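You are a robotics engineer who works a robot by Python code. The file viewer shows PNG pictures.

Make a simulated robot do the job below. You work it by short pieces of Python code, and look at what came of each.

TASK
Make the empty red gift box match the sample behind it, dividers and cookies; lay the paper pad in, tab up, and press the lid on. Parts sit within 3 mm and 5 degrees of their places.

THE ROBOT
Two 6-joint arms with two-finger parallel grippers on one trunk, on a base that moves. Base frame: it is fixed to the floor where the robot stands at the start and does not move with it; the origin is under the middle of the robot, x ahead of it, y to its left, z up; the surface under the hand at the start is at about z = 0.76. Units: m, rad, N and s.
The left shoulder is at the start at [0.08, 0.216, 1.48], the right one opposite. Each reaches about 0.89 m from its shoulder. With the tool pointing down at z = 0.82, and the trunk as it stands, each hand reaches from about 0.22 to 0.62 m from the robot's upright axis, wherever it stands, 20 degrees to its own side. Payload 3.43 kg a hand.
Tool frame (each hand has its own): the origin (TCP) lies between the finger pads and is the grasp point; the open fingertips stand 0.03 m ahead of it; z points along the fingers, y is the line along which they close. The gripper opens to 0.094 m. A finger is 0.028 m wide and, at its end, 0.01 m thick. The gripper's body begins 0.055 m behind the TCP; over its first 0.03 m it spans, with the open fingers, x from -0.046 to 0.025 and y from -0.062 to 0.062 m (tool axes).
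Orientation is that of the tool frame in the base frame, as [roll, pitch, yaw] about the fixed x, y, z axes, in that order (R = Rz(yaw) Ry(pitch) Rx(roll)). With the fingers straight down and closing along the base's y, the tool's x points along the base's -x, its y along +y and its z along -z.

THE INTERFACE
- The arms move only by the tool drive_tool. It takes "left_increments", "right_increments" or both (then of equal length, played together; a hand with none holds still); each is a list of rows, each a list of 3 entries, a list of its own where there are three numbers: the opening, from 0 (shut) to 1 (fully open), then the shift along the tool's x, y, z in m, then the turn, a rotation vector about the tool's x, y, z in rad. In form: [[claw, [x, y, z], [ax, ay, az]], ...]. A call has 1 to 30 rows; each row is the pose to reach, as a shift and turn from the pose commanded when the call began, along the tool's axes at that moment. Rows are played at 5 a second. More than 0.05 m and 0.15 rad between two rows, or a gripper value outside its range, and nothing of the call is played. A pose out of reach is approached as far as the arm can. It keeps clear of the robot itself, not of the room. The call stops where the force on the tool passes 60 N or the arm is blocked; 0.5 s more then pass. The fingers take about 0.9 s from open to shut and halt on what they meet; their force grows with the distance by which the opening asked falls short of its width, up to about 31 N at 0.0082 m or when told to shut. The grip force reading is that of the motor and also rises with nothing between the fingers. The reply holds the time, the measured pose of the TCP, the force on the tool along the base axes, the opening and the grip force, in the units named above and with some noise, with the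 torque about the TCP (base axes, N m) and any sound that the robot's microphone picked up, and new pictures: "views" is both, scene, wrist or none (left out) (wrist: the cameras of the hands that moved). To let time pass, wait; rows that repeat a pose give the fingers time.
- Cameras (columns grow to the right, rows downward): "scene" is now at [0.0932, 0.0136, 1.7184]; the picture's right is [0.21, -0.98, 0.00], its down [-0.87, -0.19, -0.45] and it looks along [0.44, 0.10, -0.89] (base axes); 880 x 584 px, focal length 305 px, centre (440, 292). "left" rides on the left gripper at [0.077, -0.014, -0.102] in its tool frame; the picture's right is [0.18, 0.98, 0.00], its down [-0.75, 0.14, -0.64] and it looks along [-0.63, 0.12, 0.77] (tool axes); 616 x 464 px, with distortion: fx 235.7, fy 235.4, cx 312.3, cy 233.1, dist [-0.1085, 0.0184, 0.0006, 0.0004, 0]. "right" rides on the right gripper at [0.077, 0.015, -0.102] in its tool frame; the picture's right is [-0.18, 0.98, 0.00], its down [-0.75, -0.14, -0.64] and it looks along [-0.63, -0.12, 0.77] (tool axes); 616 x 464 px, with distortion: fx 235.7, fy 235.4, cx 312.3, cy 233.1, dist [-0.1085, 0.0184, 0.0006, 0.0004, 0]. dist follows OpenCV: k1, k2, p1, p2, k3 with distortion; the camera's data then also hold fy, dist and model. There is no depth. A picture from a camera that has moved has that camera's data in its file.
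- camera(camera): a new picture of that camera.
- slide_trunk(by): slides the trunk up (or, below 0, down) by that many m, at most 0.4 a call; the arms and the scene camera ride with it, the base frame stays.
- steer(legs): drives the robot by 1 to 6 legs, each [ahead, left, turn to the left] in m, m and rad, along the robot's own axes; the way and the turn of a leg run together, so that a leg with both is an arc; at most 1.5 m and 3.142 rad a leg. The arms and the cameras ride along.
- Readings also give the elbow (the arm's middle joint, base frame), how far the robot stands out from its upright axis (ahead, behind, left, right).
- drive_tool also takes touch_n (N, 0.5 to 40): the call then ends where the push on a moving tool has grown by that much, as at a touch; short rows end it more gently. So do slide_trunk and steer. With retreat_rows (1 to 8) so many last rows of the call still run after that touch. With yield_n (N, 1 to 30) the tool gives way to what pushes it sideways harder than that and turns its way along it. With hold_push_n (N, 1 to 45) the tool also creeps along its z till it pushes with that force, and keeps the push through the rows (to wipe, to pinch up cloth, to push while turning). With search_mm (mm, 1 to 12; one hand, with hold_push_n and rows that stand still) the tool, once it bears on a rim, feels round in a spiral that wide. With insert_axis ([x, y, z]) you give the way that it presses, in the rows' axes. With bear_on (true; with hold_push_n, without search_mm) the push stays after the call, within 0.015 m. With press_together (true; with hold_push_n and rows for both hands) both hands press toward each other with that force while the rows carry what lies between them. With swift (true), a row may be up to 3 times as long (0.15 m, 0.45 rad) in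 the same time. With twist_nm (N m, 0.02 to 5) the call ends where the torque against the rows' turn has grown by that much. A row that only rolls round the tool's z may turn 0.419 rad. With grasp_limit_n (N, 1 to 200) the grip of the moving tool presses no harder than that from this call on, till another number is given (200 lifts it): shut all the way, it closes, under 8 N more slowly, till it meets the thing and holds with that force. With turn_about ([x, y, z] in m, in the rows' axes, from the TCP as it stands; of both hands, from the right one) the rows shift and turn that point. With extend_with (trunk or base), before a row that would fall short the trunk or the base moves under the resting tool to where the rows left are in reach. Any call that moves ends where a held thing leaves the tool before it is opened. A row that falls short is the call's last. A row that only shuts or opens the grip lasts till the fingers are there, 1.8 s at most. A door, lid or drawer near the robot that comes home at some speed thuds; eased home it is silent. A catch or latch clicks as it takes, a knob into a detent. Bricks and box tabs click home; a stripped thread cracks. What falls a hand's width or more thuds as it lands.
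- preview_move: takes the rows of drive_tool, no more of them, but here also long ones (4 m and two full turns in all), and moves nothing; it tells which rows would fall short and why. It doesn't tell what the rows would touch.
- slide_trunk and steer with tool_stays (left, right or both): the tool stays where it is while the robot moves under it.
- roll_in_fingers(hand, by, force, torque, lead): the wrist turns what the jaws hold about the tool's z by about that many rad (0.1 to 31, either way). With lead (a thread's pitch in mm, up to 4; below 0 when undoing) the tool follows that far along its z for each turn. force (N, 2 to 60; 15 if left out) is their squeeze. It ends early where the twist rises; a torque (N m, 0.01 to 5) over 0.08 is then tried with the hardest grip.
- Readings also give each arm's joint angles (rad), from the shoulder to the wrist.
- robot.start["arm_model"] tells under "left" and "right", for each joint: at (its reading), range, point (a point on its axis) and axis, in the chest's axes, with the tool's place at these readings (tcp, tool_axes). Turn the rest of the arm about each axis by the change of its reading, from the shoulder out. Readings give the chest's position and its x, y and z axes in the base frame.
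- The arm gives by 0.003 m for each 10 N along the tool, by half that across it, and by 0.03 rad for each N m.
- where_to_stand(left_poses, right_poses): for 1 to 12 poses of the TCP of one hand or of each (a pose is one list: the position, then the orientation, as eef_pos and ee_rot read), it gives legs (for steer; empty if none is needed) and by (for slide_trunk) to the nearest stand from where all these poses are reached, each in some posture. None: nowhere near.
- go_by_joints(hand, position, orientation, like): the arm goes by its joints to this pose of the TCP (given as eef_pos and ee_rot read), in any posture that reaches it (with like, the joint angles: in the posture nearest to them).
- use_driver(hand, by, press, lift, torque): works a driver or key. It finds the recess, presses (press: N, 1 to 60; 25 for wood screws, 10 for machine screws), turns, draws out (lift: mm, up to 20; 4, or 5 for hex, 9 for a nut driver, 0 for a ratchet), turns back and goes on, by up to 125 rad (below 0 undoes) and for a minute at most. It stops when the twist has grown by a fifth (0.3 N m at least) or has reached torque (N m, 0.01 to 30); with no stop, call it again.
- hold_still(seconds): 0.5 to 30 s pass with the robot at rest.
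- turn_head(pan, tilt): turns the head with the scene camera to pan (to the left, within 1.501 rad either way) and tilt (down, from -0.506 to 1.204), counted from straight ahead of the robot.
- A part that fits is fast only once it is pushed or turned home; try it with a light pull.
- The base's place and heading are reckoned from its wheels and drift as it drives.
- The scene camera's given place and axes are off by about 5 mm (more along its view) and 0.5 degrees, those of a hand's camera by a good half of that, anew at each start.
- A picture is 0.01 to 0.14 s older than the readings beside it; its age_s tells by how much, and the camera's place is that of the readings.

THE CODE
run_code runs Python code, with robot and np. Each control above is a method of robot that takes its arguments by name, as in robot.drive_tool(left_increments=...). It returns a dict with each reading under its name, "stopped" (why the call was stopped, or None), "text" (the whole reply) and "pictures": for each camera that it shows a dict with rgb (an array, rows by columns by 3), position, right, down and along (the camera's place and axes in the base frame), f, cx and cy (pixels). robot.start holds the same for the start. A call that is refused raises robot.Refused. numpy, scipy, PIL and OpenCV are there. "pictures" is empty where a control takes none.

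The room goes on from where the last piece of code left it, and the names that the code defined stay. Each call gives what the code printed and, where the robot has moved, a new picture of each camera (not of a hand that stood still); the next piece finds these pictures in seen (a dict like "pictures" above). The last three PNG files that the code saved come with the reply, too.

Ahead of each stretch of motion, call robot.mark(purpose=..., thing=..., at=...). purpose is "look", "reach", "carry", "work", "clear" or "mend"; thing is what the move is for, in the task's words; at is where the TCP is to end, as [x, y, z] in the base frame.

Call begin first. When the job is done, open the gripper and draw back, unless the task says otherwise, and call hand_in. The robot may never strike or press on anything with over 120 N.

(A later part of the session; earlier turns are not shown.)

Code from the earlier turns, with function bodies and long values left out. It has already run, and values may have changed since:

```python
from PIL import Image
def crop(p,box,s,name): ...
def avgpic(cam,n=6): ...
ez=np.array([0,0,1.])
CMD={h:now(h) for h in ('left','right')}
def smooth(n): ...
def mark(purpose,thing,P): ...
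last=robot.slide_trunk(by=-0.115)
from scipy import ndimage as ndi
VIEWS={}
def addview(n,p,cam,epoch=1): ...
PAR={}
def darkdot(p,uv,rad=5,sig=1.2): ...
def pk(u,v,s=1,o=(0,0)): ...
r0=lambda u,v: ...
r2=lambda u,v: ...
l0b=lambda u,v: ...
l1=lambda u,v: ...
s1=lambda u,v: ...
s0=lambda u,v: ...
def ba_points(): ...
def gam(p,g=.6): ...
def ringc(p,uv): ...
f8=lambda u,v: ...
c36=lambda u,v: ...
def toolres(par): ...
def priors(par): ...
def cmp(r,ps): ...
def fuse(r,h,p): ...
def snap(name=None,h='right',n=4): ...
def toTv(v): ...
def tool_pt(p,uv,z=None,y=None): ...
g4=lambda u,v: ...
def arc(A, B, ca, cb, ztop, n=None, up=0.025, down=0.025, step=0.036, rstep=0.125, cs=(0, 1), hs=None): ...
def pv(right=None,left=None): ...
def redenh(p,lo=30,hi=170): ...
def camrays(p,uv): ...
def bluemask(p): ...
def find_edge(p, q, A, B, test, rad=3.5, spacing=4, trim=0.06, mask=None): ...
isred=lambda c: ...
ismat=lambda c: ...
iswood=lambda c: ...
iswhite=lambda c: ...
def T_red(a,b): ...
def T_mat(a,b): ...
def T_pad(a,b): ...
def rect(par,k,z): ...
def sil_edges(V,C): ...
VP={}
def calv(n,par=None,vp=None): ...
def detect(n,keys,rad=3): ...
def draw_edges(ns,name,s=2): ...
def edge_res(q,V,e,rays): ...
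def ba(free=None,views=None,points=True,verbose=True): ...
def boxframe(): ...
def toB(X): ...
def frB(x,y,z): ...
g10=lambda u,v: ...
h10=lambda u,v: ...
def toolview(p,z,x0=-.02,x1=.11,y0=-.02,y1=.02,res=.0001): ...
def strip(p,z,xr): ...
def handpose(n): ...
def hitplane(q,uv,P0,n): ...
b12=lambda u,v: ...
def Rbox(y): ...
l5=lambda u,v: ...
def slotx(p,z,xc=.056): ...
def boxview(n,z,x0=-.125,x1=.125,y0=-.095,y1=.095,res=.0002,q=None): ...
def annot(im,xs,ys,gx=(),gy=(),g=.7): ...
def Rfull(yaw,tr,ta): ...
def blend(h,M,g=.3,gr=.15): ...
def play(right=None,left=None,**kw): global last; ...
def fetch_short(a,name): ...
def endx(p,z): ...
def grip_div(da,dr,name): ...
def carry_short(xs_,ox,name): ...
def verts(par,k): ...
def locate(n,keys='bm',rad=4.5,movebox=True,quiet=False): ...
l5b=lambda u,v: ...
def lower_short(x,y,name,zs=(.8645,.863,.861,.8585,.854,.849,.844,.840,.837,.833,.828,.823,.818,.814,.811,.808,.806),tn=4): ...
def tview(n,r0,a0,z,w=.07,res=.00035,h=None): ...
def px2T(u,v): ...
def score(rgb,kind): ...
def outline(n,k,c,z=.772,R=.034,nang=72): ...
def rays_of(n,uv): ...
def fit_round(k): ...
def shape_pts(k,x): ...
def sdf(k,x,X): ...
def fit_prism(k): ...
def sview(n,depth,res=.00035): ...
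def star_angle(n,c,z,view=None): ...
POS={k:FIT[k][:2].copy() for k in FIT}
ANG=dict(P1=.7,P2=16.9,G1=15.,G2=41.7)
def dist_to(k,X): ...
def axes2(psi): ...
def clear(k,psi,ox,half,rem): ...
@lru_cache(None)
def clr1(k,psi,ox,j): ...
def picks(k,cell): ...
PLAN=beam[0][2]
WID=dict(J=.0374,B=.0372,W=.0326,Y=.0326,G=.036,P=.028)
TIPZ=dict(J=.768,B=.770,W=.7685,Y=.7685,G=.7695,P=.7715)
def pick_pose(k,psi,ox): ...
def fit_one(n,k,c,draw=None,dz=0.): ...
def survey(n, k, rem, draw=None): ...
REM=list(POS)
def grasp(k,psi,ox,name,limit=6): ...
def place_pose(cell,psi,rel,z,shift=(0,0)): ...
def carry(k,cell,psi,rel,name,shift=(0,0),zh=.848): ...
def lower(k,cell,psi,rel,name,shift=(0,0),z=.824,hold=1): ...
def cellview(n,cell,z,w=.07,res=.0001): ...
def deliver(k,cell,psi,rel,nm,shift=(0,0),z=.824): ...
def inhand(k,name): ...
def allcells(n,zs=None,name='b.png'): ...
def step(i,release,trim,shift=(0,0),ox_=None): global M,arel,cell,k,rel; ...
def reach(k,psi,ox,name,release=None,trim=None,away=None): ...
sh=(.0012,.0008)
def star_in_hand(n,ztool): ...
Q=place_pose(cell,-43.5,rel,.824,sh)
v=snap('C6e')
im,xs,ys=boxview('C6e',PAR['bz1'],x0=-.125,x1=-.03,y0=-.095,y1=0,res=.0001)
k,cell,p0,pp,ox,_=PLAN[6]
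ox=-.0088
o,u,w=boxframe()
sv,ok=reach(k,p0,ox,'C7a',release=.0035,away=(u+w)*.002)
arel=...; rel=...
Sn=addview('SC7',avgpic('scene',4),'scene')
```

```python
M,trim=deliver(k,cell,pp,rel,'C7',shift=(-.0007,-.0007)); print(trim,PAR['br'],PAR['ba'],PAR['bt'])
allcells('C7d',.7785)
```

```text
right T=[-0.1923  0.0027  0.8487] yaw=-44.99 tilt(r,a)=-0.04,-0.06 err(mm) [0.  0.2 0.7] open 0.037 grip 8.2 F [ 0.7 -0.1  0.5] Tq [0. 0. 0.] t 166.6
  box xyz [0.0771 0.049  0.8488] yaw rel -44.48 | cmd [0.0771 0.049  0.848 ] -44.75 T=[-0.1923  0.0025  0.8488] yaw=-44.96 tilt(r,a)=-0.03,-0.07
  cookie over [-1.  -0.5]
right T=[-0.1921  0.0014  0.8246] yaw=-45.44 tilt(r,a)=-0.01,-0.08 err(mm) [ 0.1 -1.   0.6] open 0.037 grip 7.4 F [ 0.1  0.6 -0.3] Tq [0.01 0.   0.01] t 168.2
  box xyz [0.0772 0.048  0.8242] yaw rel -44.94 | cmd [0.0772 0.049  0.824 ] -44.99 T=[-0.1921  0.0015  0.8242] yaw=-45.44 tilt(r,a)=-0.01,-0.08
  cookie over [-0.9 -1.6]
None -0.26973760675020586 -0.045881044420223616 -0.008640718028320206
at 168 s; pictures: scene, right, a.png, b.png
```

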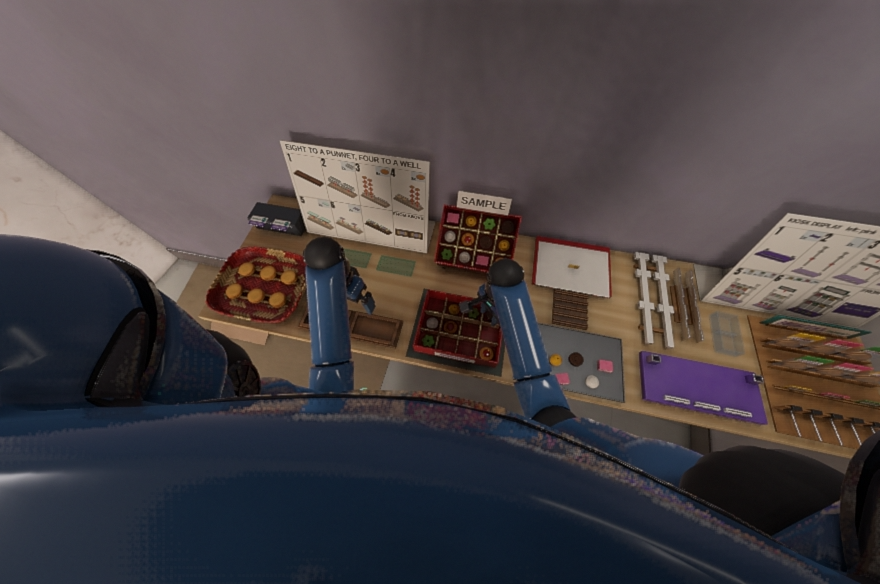

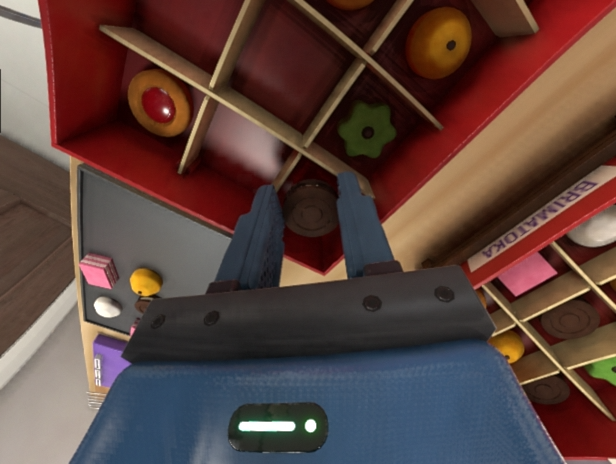

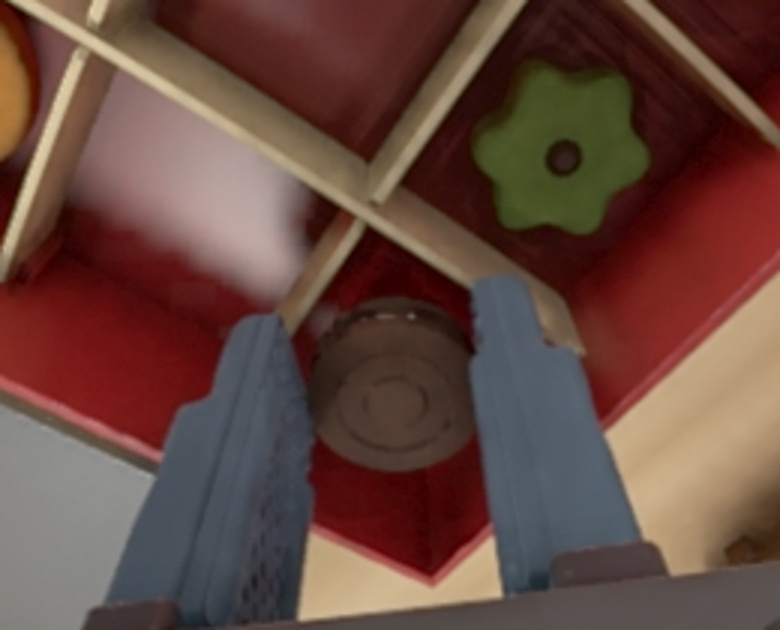

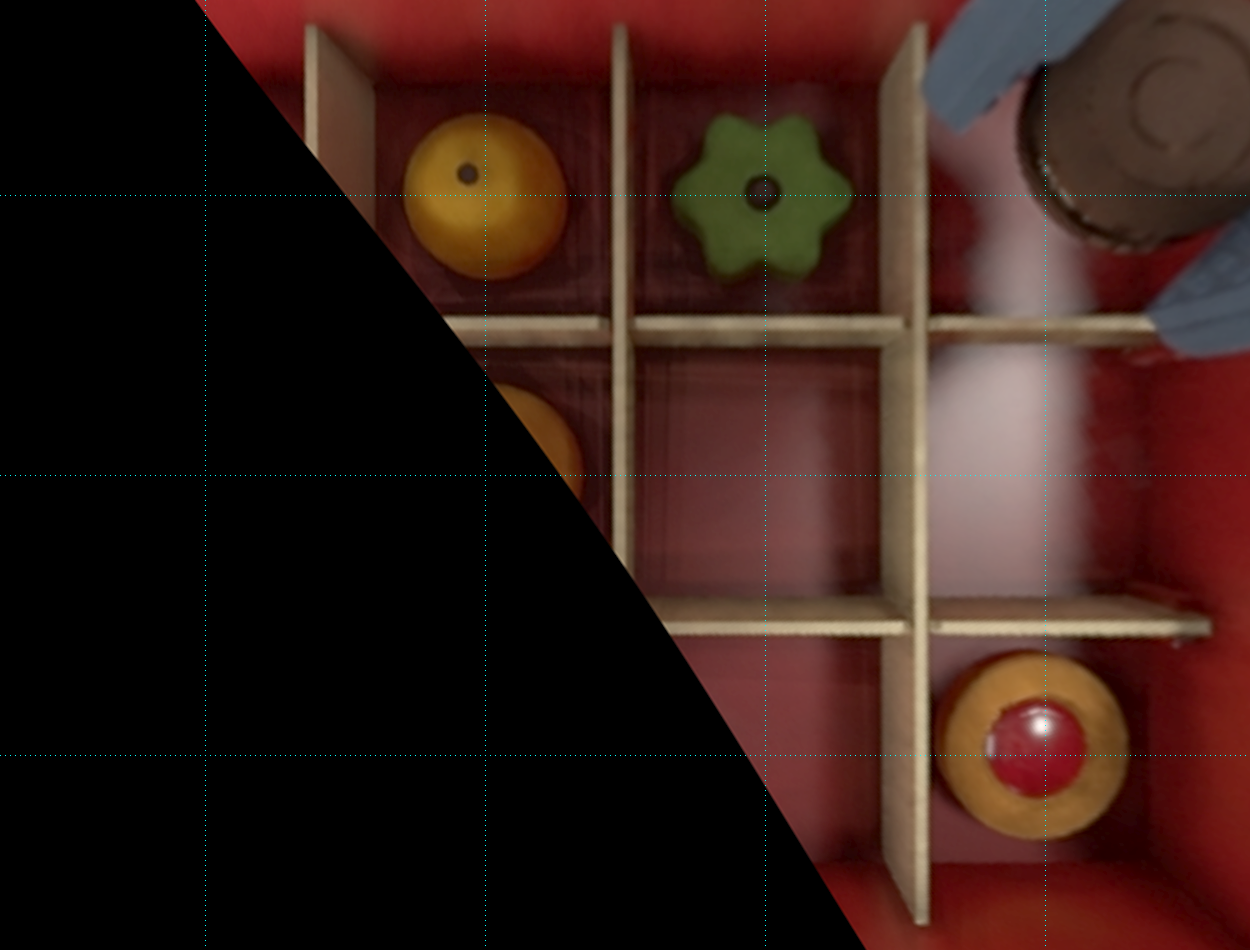

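```python
def step(i,release,trim,shift=(0,0),ox_=None,away=None):
    global k,cell,rel,arel,M
    k,cell,p0,pp,ox,_=PLAN[i]; nm='C%d'%(i+1); ox=ox if ox_ is None else ox_
    sv,ok=reach(k,p0,ox,nm+'a',release=release,trim=trim,away=away)
    if not ok: return 'look'
    POS[k]=(POS[k]+sv[0])/2; rel,arel=grasp(k,p0,ox,nm+'c')
    if last['stopped'] is not None or abs(last['right_opening']-WID[k[0]])>.003 or abs(rel[0]-ox)>.003: print('CHECK grasp'); return 'grasp'
    out=deliver(k,cell,pp,rel,nm,shift)
    if out is None: return 'carry'
    M=out[0]; return out[1]
o,u,w=boxframe(); PAR['bt']=-.006
trim=step(7,.0035,w*.0005,away=-(u+w)*.002); print(trim,PAR['br'],PAR['ba'],PAR['bt'])
if not isinstance(trim,str): allcells('C8d',.7785)
```

```text
right T=[ 0.0568 -0.0672  0.823 ] yaw=-45.33 tilt(r,a)=0.03,0.12 err(mm) [-0.2  0.6  1. ] open 0.0482 grip 0.1 F [ 0.2 -0.3  0.5] Tq [-0.02 -0.03  0.01] t 171.5
B1 view off [0.2 0.4] n 2 | found - known [-0.3  0.2] ang 0.0 pts 64 mad 0.10 | in tool x,y [ 0.1 -0.1]
ok
right T=[ 0.0571 -0.0675  0.8012] yaw=-44.87 tilt(r,a)=0.06,0.04 err(mm) [0.2 0.3 0.9] open 0.0372 grip 7.1 F [-0.7 -0.3  0.1] Tq [ 0.   -0.01  0.01] t 174.0
in hand x,y [0.3 0.1] ang 0.0 (rel. to closing axis 44.9) pts 43 mad 0.13
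right T=[-0.2425 -0.047   0.8481] yaw=-30.66 tilt(r,a)=0.33,0.15 err(mm) [-1.2 -1.   0.1] open 0.0372 grip 7.2 F [-0.5 -0.1  0.2] Tq [ 0.01  0.04 -0.04] t 176.9
  box xyz [ 0.0273 -0.0014  0.848 ] yaw rel -30.24 | cmd [0.0284 0.0008 0.848 ] -29.92 T=[-0.2424 -0.0481  0.848 ] yaw=-30.66 tilt(r,a)=0.35,0.05
  cookie over [-0.9 -1.5]
right T=[-0.2399 -0.0474  0.8227] yaw=-30.61 tilt(r,a)=0.21,0.02 err(mm) [ 1.4 -0.8 -1.3] open 0.0372 grip 7.2 F [-0.  -0.4  0. ] Tq [ 0.02 -0.01 -0.01] t 178.4
  box xyz [ 0.0292 -0.0008  0.823 ] yaw rel -30.24 | cmd [0.028 0.    0.824] -30.04 T=[-0.2401 -0.0474  0.823 ] yaw=-30.62 tilt(r,a)=0.21,0.01
  cookie over [ 0.9 -0.8]
None -0.26932946217058523 -0.04648154799527919 -0.006670593826747189
at 178 s; pictures: scene, right, a.png, b.png
```

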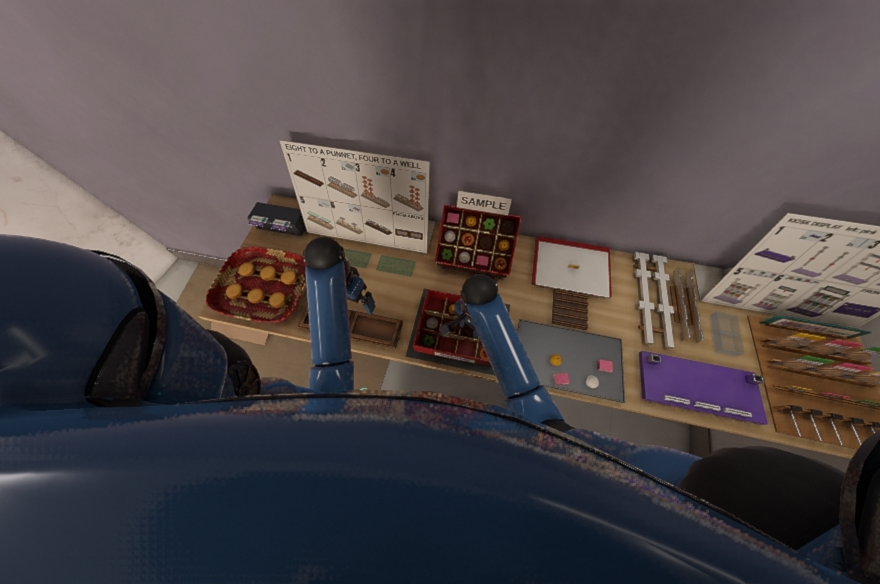

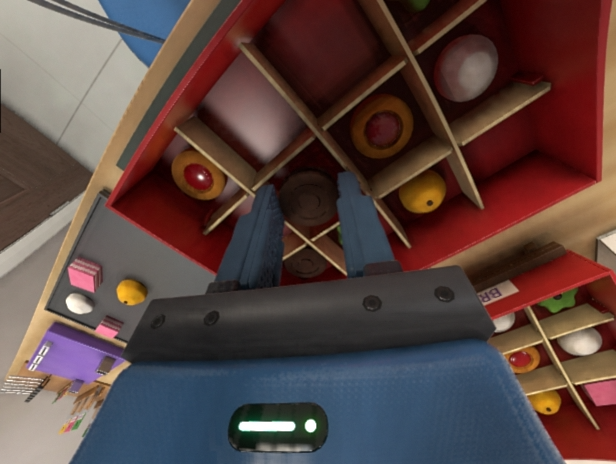

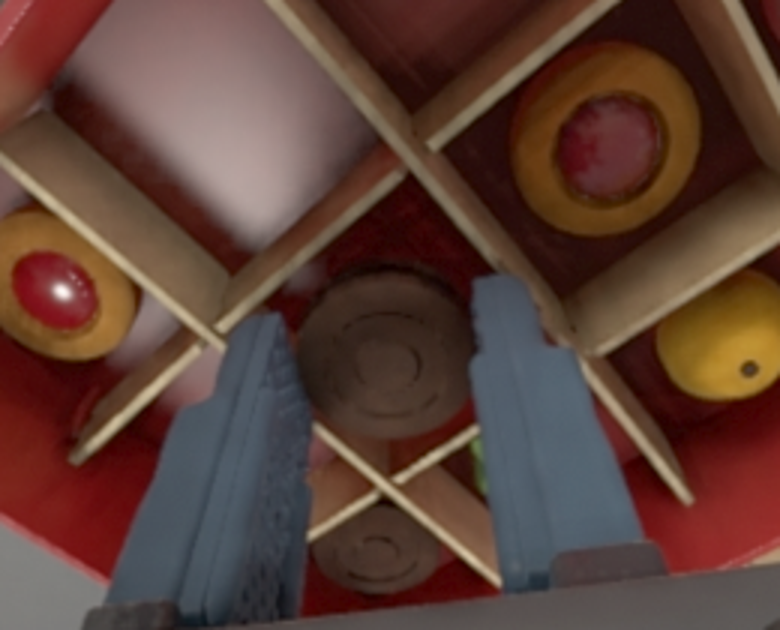

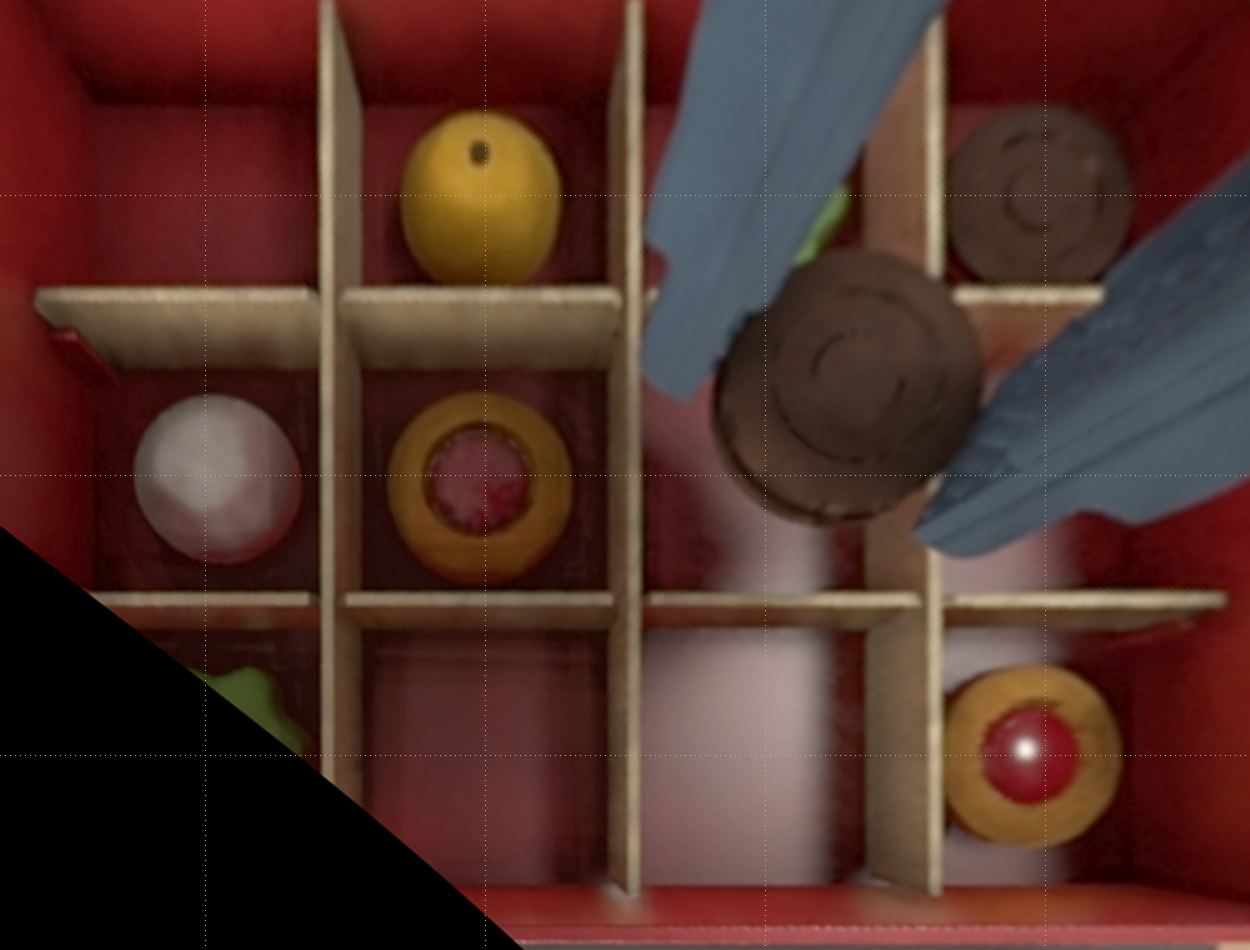

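```python
WID['W']=.0315; WID['Y']=.0315
trim=step(8,.005,None); print(trim,PAR['br'],PAR['ba'],PAR['bt'])
if not isinstance(trim,str): allcells('C9d',.7785)
```

```text
right T=[ 0.0956 -0.1192  0.8199] yaw=-14.84 tilt(r,a)=-0.09,-0.06 err(mm) [-4.2  0.5 -2.1] open 0.0439 grip 0.0 F [-0.1 -0.6  0.8] Tq [-0.01 -0.01 -0.03] t 183.1
W1 view off [-0.4  0.7] n 1 | found - known [-0.1 -1.4] ang 0.0 pts 66 mad 0.28 | in tool x,y [ 0. -4.]
ok
right T=[ 0.0977 -0.1192  0.7971] yaw=-14.87 tilt(r,a)=-0.02,-0.05 err(mm) [-2.   1.2 -1.4] open 0.0319 grip 7.5 F [0.3 0.3 0.8] Tq [-0.   -0.02 -0.02] t 186.2
in hand x,y [-0.4 -0. ] ang 0.0 (rel. to closing axis 14.9) pts 44 mad 0.29
right T=[-0.298  -0.102   0.8478] yaw=9.38 tilt(r,a)=0.00,0.05 err(mm) [-0.7  0.7 -0.2] open 0.0319 grip 7.7 F [-0.2 -0.3  0.4] Tq [ 0.01 -0.02  0.  ] t 189.8
  box xyz [-0.0285 -0.0563  0.8475] yaw rel 9.72 | cmd [-0.0275 -0.0565  0.848 ] 9.91 T=[-0.2984 -0.1025  0.8475] yaw=9.42 tilt(r,a)=-0.01,0.09
  cookie over [-0.9  0.1]
right T=[-0.297  -0.1017  0.8227] yaw=9.39 tilt(r,a)=-0.02,0.04 err(mm) [ 0.5  0.9 -1.3] open 0.0319 grip 7.4 F [0.3 0.4 0. ] Tq [0.03 0.01 0.02] t 191.4
  box xyz [-0.0275 -0.0562  0.8226] yaw rel 9.73 | cmd [-0.0276 -0.0565  0.824 ] 10.01 T=[-0.2974 -0.1023  0.8226] yaw=9.42 tilt(r,a)=-0.03,0.09
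  cookie over [0.1 0.2]
None -0.2696069101591428 -0.046227638484789946 -0.005346536962609218
at 191 s; pictures: scene, right, a.png, b.png
```

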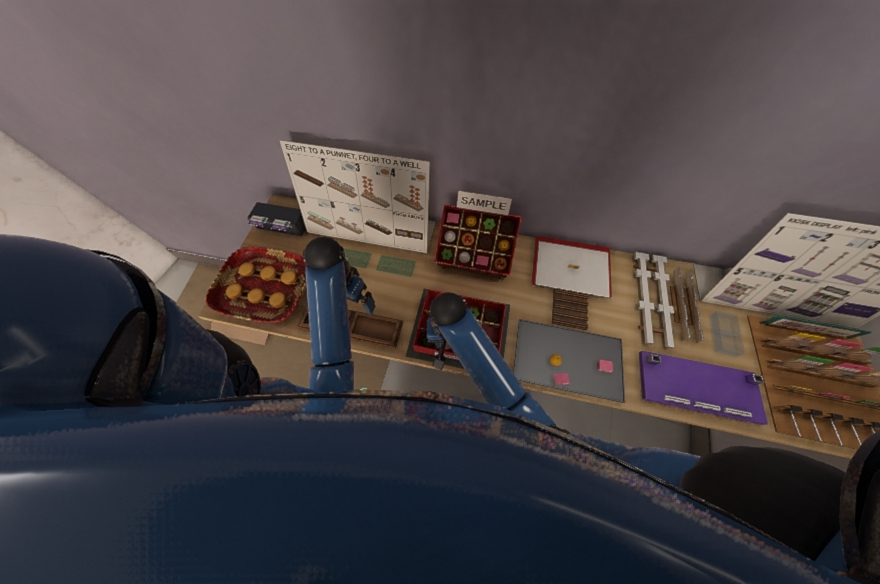

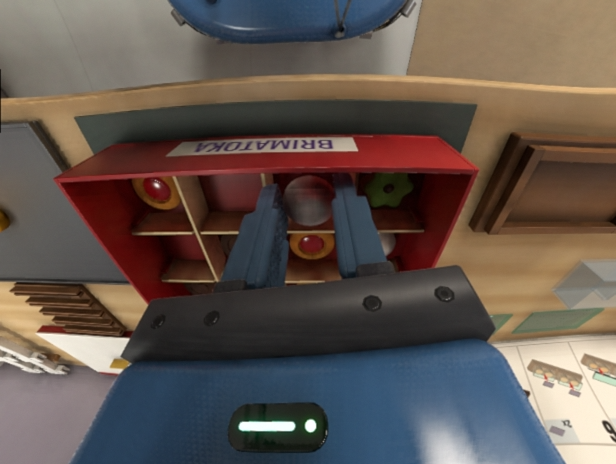

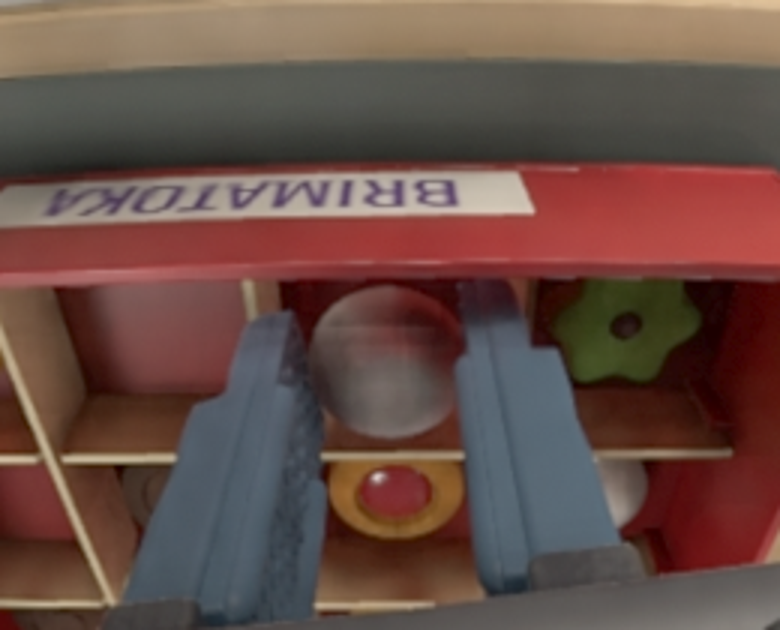

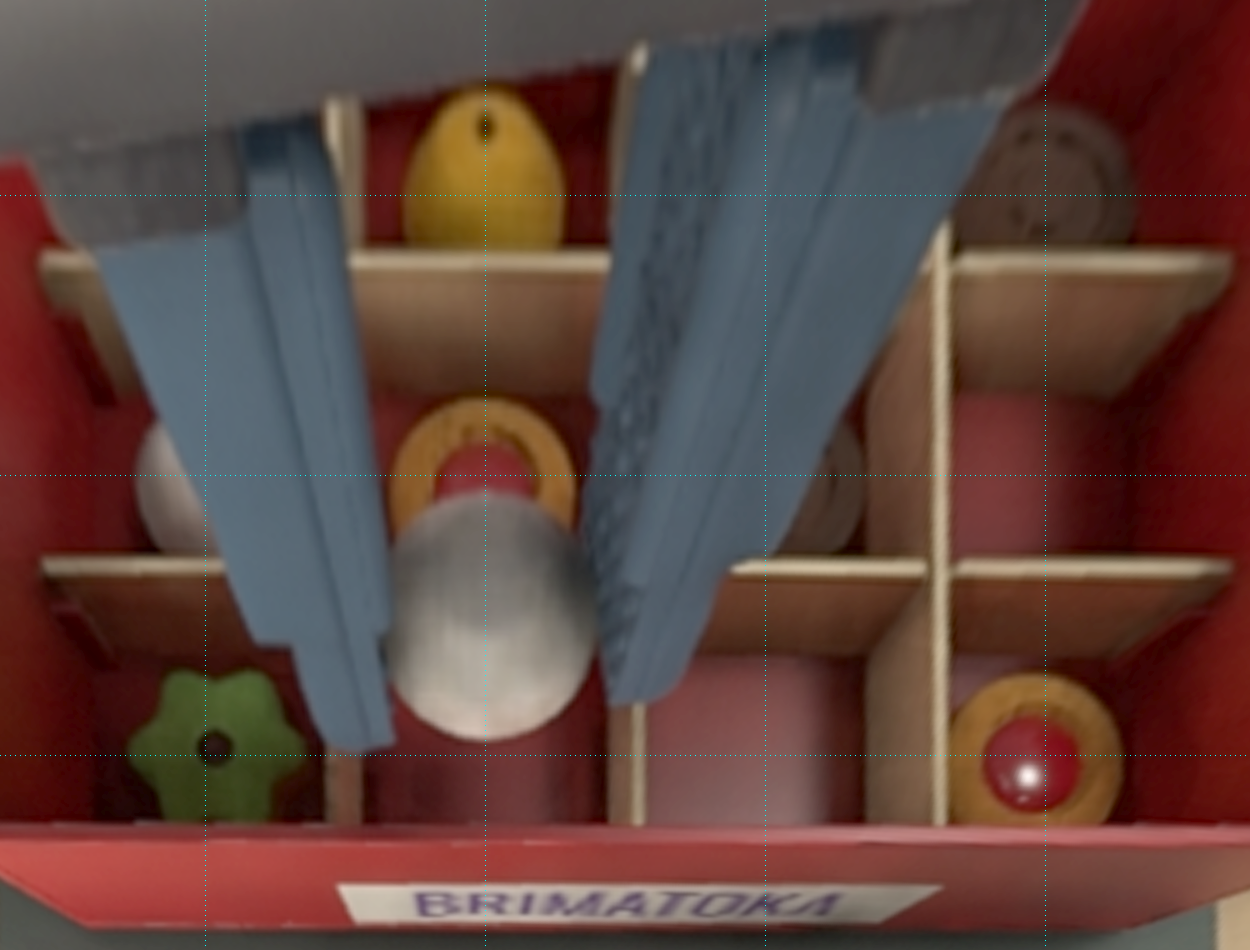

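```python
trim=step(9,.005,None); print(trim,PAR['br'],PAR['ba'],PAR['bt'])
if not isinstance(trim,str): allcells('C10d',.7785)
```

```text
right T=[ 0.0014 -0.0783  0.8237] yaw=45.23 tilt(r,a)=0.03,-0.02 err(mm) [-1.1  3.   1.7] open 0.0436 grip 0.0 F [ 0.3 -0.4 -0.8] Tq [ 0.02 -0.01  0.01] t 195.0
Y2 view off [0. 0.] n 0 | found - known [-1.   0.7] ang 0.0 pts 72 mad 0.26 | in tool x,y [1.7 1.5]
ok
right T=[ 0.003  -0.0798  0.8008] yaw=45.11 tilt(r,a)=0.11,0.08 err(mm) [0.9 1.1 2.3] open 0.0306 grip 7.6 F [ 0.1 -0.3  1.1] Tq [ 0.04  0.01 -0.02] t 197.8
in hand x,y [0.4 0.7] ang 0.0 (rel. to closing axis -45.1) pts 51 mad 0.32
right T=[-0.1868 -0.0457  0.8482] yaw=79.62 tilt(r,a)=-0.17,0.20 err(mm) [-0.9  0.6  0.2] open 0.0306 grip 7.5 F [ 0.5 -0.9  0.2] Tq [-0.01  0.02  0.04] t 200.2
  box xyz [0.0831 0.0009 0.8478] yaw rel 80.03 | cmd [0.0841 0.0006 0.848 ] 80.09 T=[-0.1869 -0.046   0.8478] yaw=79.63 tilt(r,a)=-0.19,0.19
  cookie over [-0.6  0.6]
right T=[-0.1864 -0.0463  0.8241] yaw=79.66 tilt(r,a)=-0.21,0.22 err(mm) [0.  0.3 0.1] open 0.0306 grip 7.3 F [-0.5 -0.2 -0.3] Tq [ 0.    0.   -0.03] t 201.8
  box xyz [0.0837 0.0007 0.8235] yaw rel 80.04 | cmd [0.0837 0.0005 0.824 ] 80.00 T=[-0.1863 -0.0464  0.8235] yaw=79.65 tilt(r,a)=-0.22,0.23
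  cookie over [-0.   0.5]
None -0.27006710093182584 -0.04651410841292252 -0.00689232825706177
at 202 s; pictures: scene, right, a.png, b.png
```

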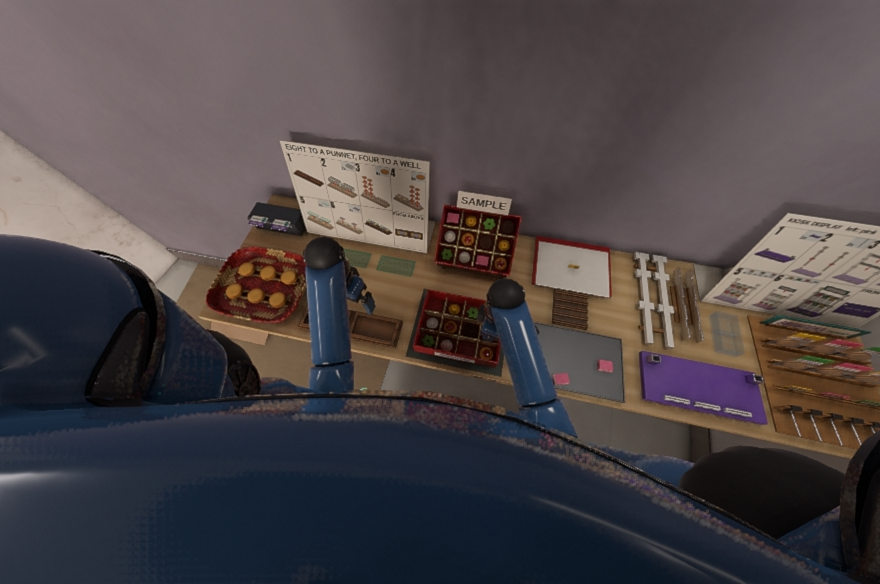

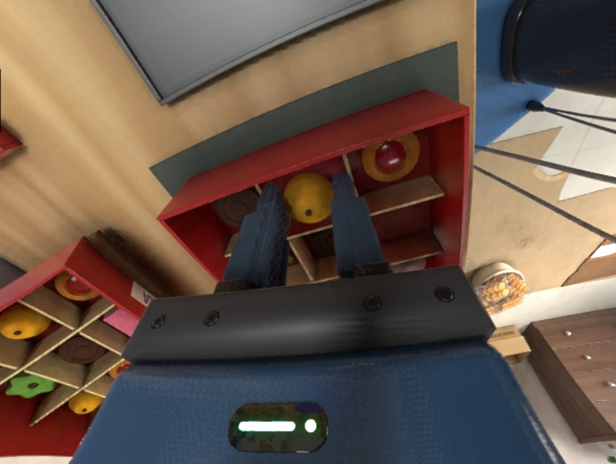

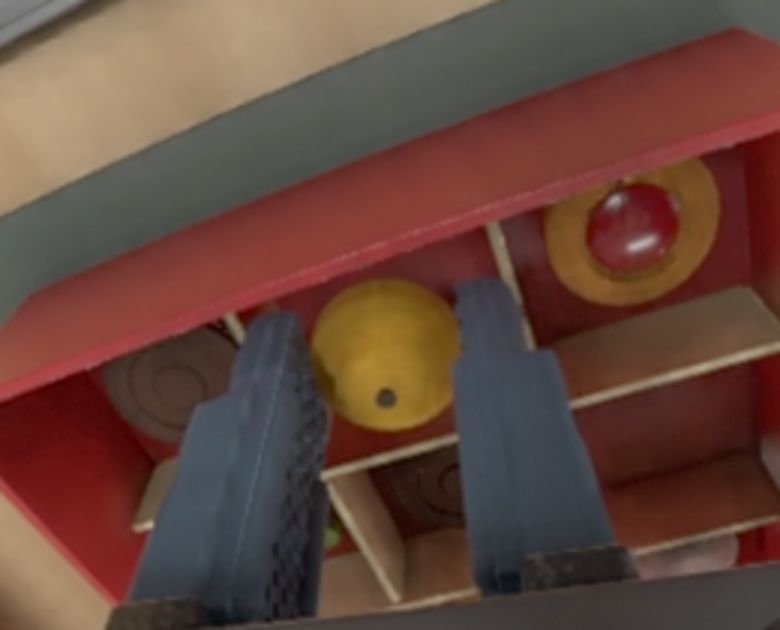

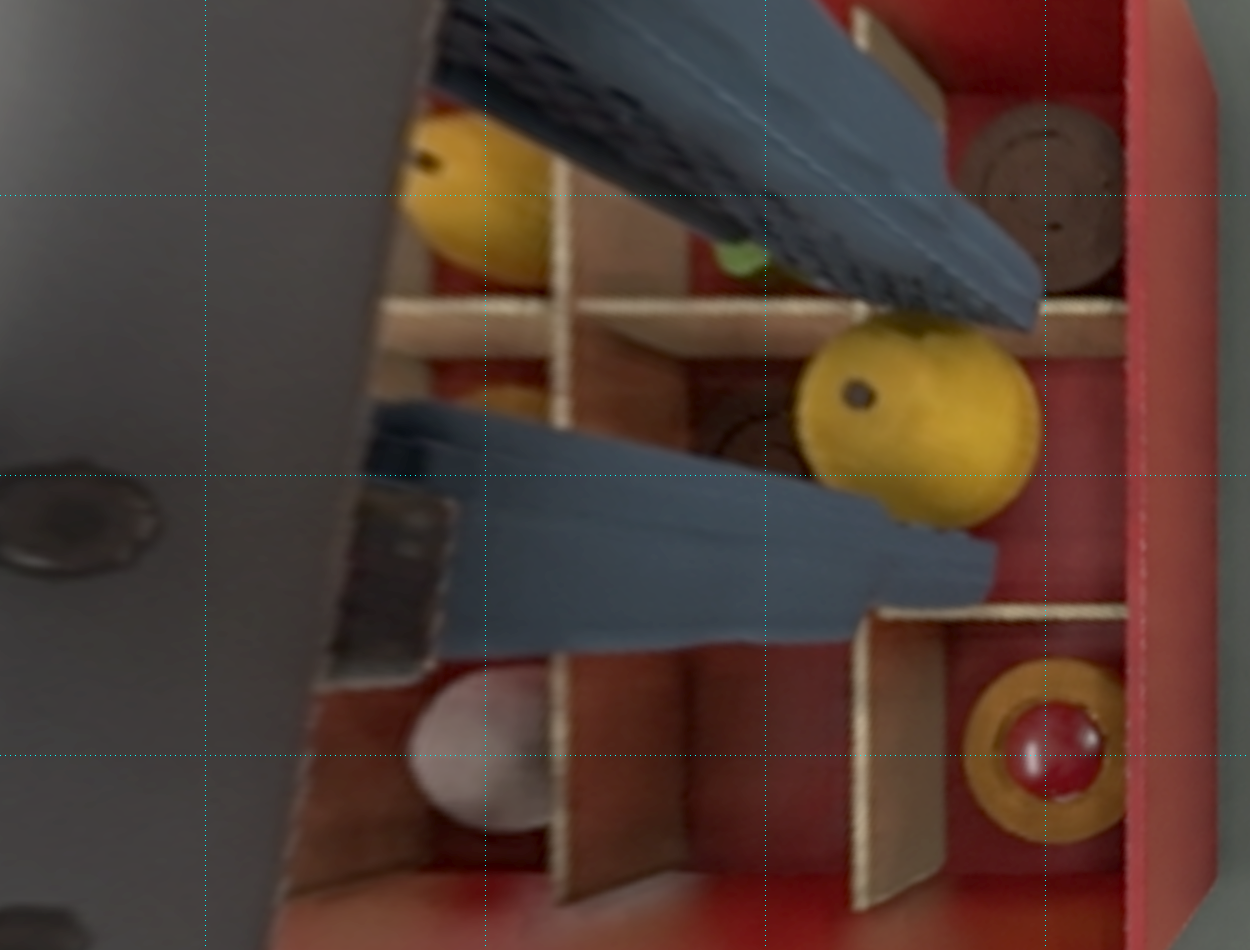

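```python
TIPZ['P']=.7735; WID['P']=.0275
k,cell,p0,pp,ox,_=PLAN[10]
sv,ok=reach(k,p0+.4,ox,'C11a',release=.005)
if ok:
    POS[k]=(POS[k]+sv[0])/2; ANG[k]=(ANG[k]+sv[1])/2; rel,arel=grasp(k,ANG[k]+90,ox,'C11c')
```

```text
right T=[ 0.1316 -0.072   0.8242] yaw=90.82 tilt(r,a)=0.02,-0.11 err(mm) [-0.6 -0.8  2.2] open 0.0397 grip 0.1 F [ 0.1 -0.3  0.2] Tq [-0.01 -0.01 -0.02] t 205.5
P1 view off [0. 0.] n 0 | found - known [0.4 0.5] ang 1.5 pts 59 mad 0.31 | in tool x,y [ 0.9 -1.4]
ok
right T=[ 0.1315 -0.0701  0.8044] yaw=91.31 tilt(r,a)=0.22,-0.04 err(mm) [-0.9  0.9  0.9] open 0.0256 grip 7.1 F [-0.   0.1  1. ] Tq [-0.03  0.01  0.03] t 209.2
in hand x,y [1.1 0.5] ang 2.5 (rel. to closing axis -88.8) pts 37 mad 0.17
at 209 s; pictures: scene, right, a.png
```

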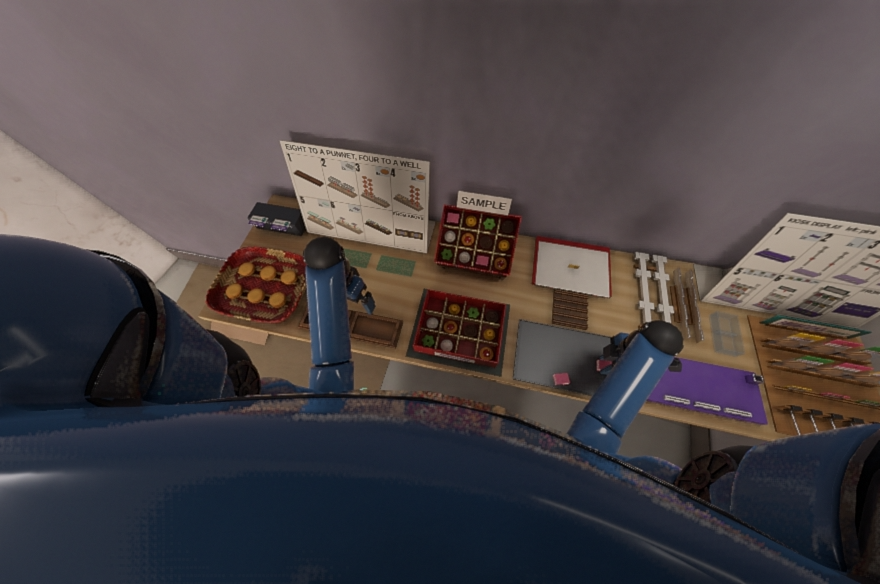

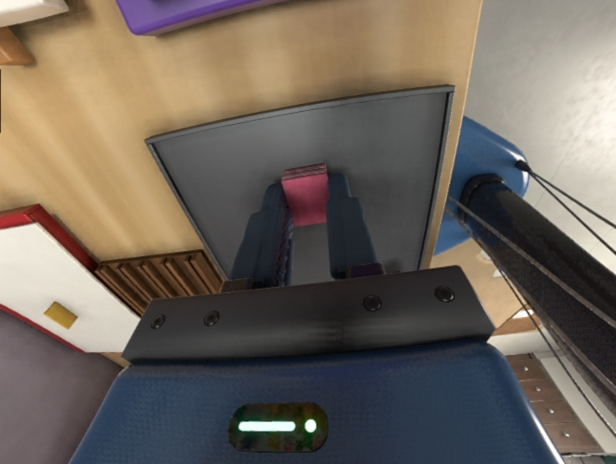

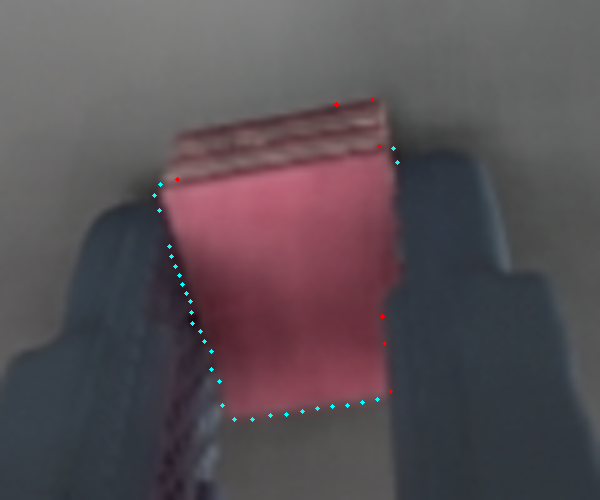

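```python
WID['P']=.026
def pink_x(n):
    p=VIEWS[n]; zt_=p['P'][2]-.781
    im,xs,ys=toolview(p,zt_,x0=-.03,x1=.035,y0=-.008,y1=.008); pr=im.astype(float).mean(1); d=ndi.gaussian_filter1d(pr[:,0]-pr[:,1],3,order=1)
    near=xs[d[:300].argmax()]; far=xs[350+d[350:].argmin()]; print('edges',near,far,'len',near-far); return im,(near+far)/2
im,px_=pink_x('C11c'); Image.fromarray(im).save('b.png'); print(px_)
```

```text
edges 0.018199999999999522 -0.016000000000001458 len 0.03420000000000098
0.0010999999999990323
at 209 s; pictures: b.png
```

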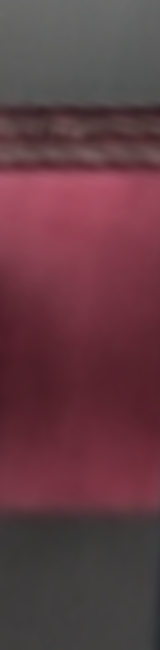

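```python
def deliver_pink(k,cell,px_,nm,ztip):
    rel=np.array([px_,.0002,0]); M=carry(k,cell,90,rel,nm+'d')
    assert last['stopped'] is None and abs(last['right_opening']-.026)<.003
    blend('right',M,.35)
    zf=.7662+(ztip-.7632)+.03
    M,e=lower(k,cell,90,rel,nm+'e',z=zf+.0005,hold=1)
    crop(gam(VIEWS[nm+'e'],.6),(180,80,440,290),3.5,'a.png'); return M,e
M,e=deliver_pink(k,cell,px_,'C11',VIEWS['C11c']['P'][2]-.03)
allcells('C11d',.7785)
```

```text
right T=[-0.2433 -0.1023  0.8482] yaw=89.60 tilt(r,a)=0.19,-0.20 err(mm) [0.2 0.2 0.2] open 0.0256 grip 6.9 F [-0.2 -0.1  0.2] Tq [ 0.02 -0.03  0.03] t 212.6
  box xyz [ 0.0273 -0.056   0.8479] yaw rel 89.91 | cmd [ 0.0266 -0.0558  0.848 ] 89.95 T=[-0.2429 -0.1027  0.8479] yaw=89.57 tilt(r,a)=0.21,-0.22
  cookie over [ 0.5 -0.3]
right T=[-0.2421 -0.1013  0.8079] yaw=89.67 tilt(r,a)=0.27,-0.22 err(mm) [1.2 1.2 0. ] open 0.0256 grip 6.9 F [ 0.3  0.  -0.1] Tq [-0.01 -0.   -0.03] t 214.8
  box xyz [ 0.028  -0.0547  0.8078] yaw rel 89.96 | cmd [ 0.0269 -0.0558  0.8079] 89.97 T=[-0.2421 -0.1015  0.8078] yaw=89.65 tilt(r,a)=0.28,-0.23
  cookie over [1.2 0.9]
at 215 s; pictures: scene, right, a.png, b.png
```

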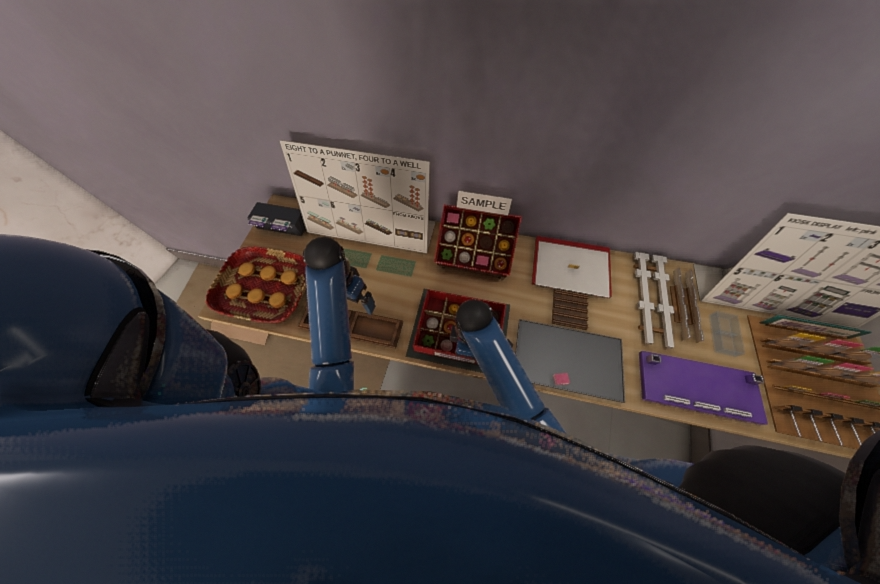

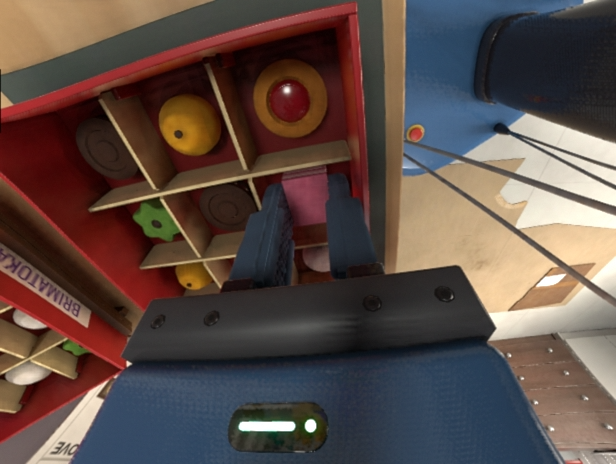

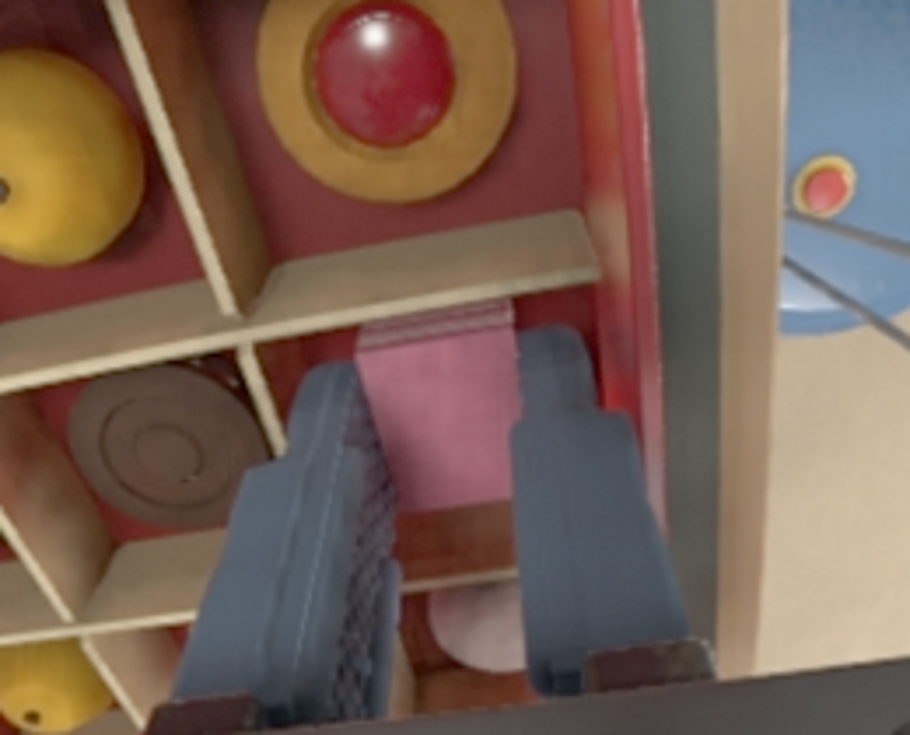

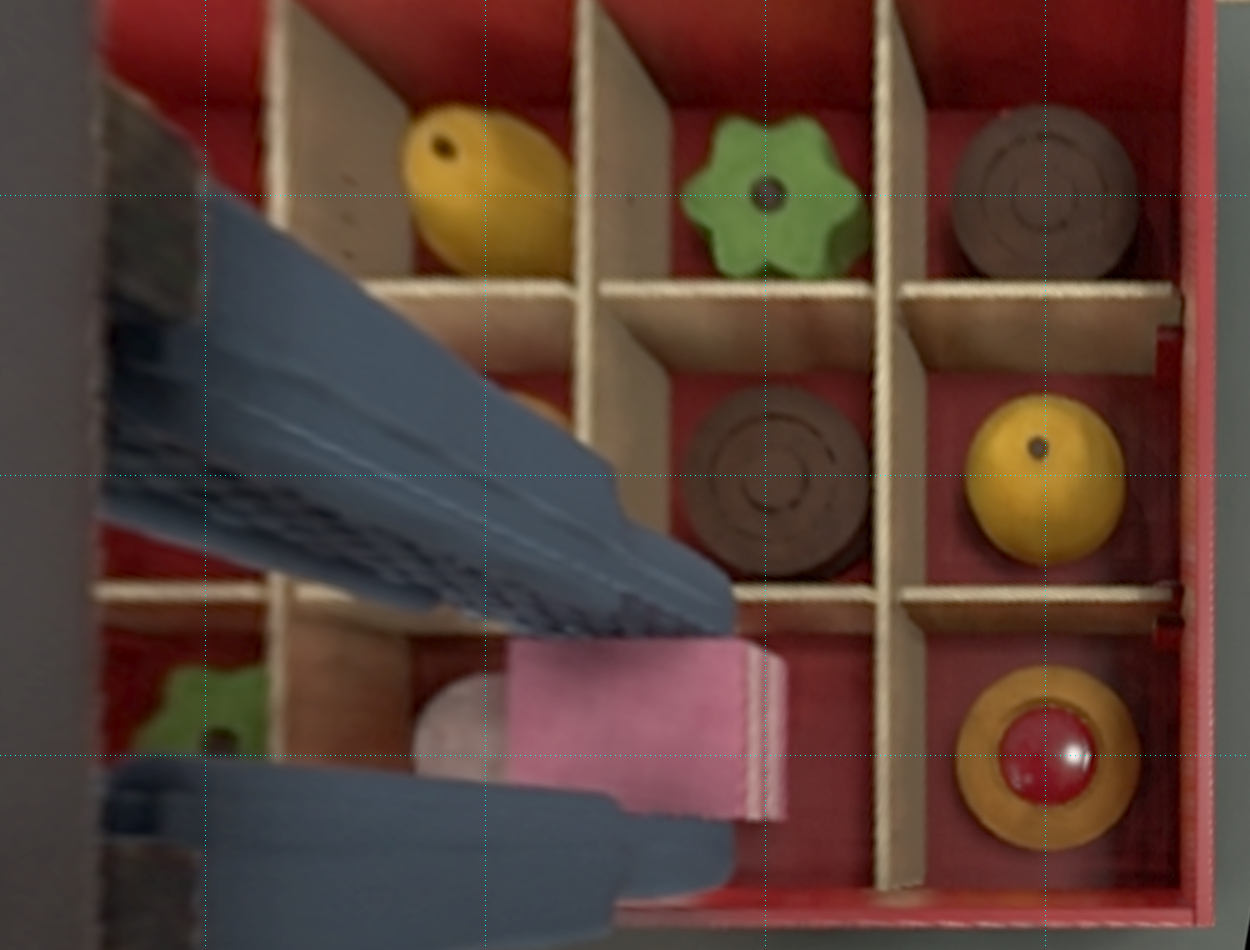

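```python
REM.remove(k); blend('right',M,.4)
k,cell,p0,pp,ox,_=PLAN[11]
G=pick_pose(k,p0,0); A=(G[0]+ez*(.822-G[0][2]),G[1]); cl=(WID['P']+.012)/.094
P,R=CMD['right']; o,u,w=boxframe(); P1=P+ez*.0045-u*.0005; c0=(last['right_opening']+.0035)/.094
rows=[(P1,R,0),(P1,R,c0),(P1+ez*.008,R,c0)]+arc((P1+ez*.008,R),A,c0,cl,.858,up=.032,down=.008,cs=(.3,.7))
assert pv(rows)
mark('reach','pink wafer',G[0]); play(rows)
snap('C12a'); sv=survey('C12a',k,REM,'a.png')
ok=sv is not None and last['stopped'] is None and np.linalg.norm(sv[0]-POS[k])<.0025 and sv[3]>30 and sv[4]<.6 and abs(sv[1]-ANG[k])<4
print(ok)
if ok:
    POS[k]=(POS[k]+sv[0])/2; ANG[k]=(ANG[k]+sv[1])/2; rel,arel=grasp(k,ANG[k]+90,0,'C12c'); im,px_=pink_x('C12c'); print(px_)
Sn=addview('SC12',avgpic('scene',4),'scene'); crop(gam(Sn,.7),(405,280,525,375),8,'b.png')
```

```text
right T=[ 0.0173 -0.1325  0.8206] yaw=106.85 tilt(r,a)=-0.10,0.06 err(mm) [-1.5 -2.4 -1.4] open 0.0376 grip 0.1 F [ 0.5  0.3 -0.3] Tq [-0.02  0.03 -0.01] t 218.2
P2 view off [0. 0.] n 0 | found - known [ 0.6 -0.2] ang 16.5 pts 60 mad 0.13 | in tool x,y [ 2.7 -1.4]
True
right T=[ 0.0174 -0.1308  0.8035] yaw=106.84 tilt(r,a)=0.01,0.07 err(mm) [-1.7 -0.7  0. ] open 0.0256 grip 3.9 F [0.3 0.1 1.4] Tq [-0.   -0.04  0.01] t 220.8
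in hand x,y [3.2 0.7] ang 17.9 (rel. to closing axis -88.9) pts 26 mad 0.23
edges 0.019999999999999574 -0.014100000000001403 len 0.03410000000000098
0.0029499999999990853
at 221 s; pictures: scene, right, a.png, b.png
```

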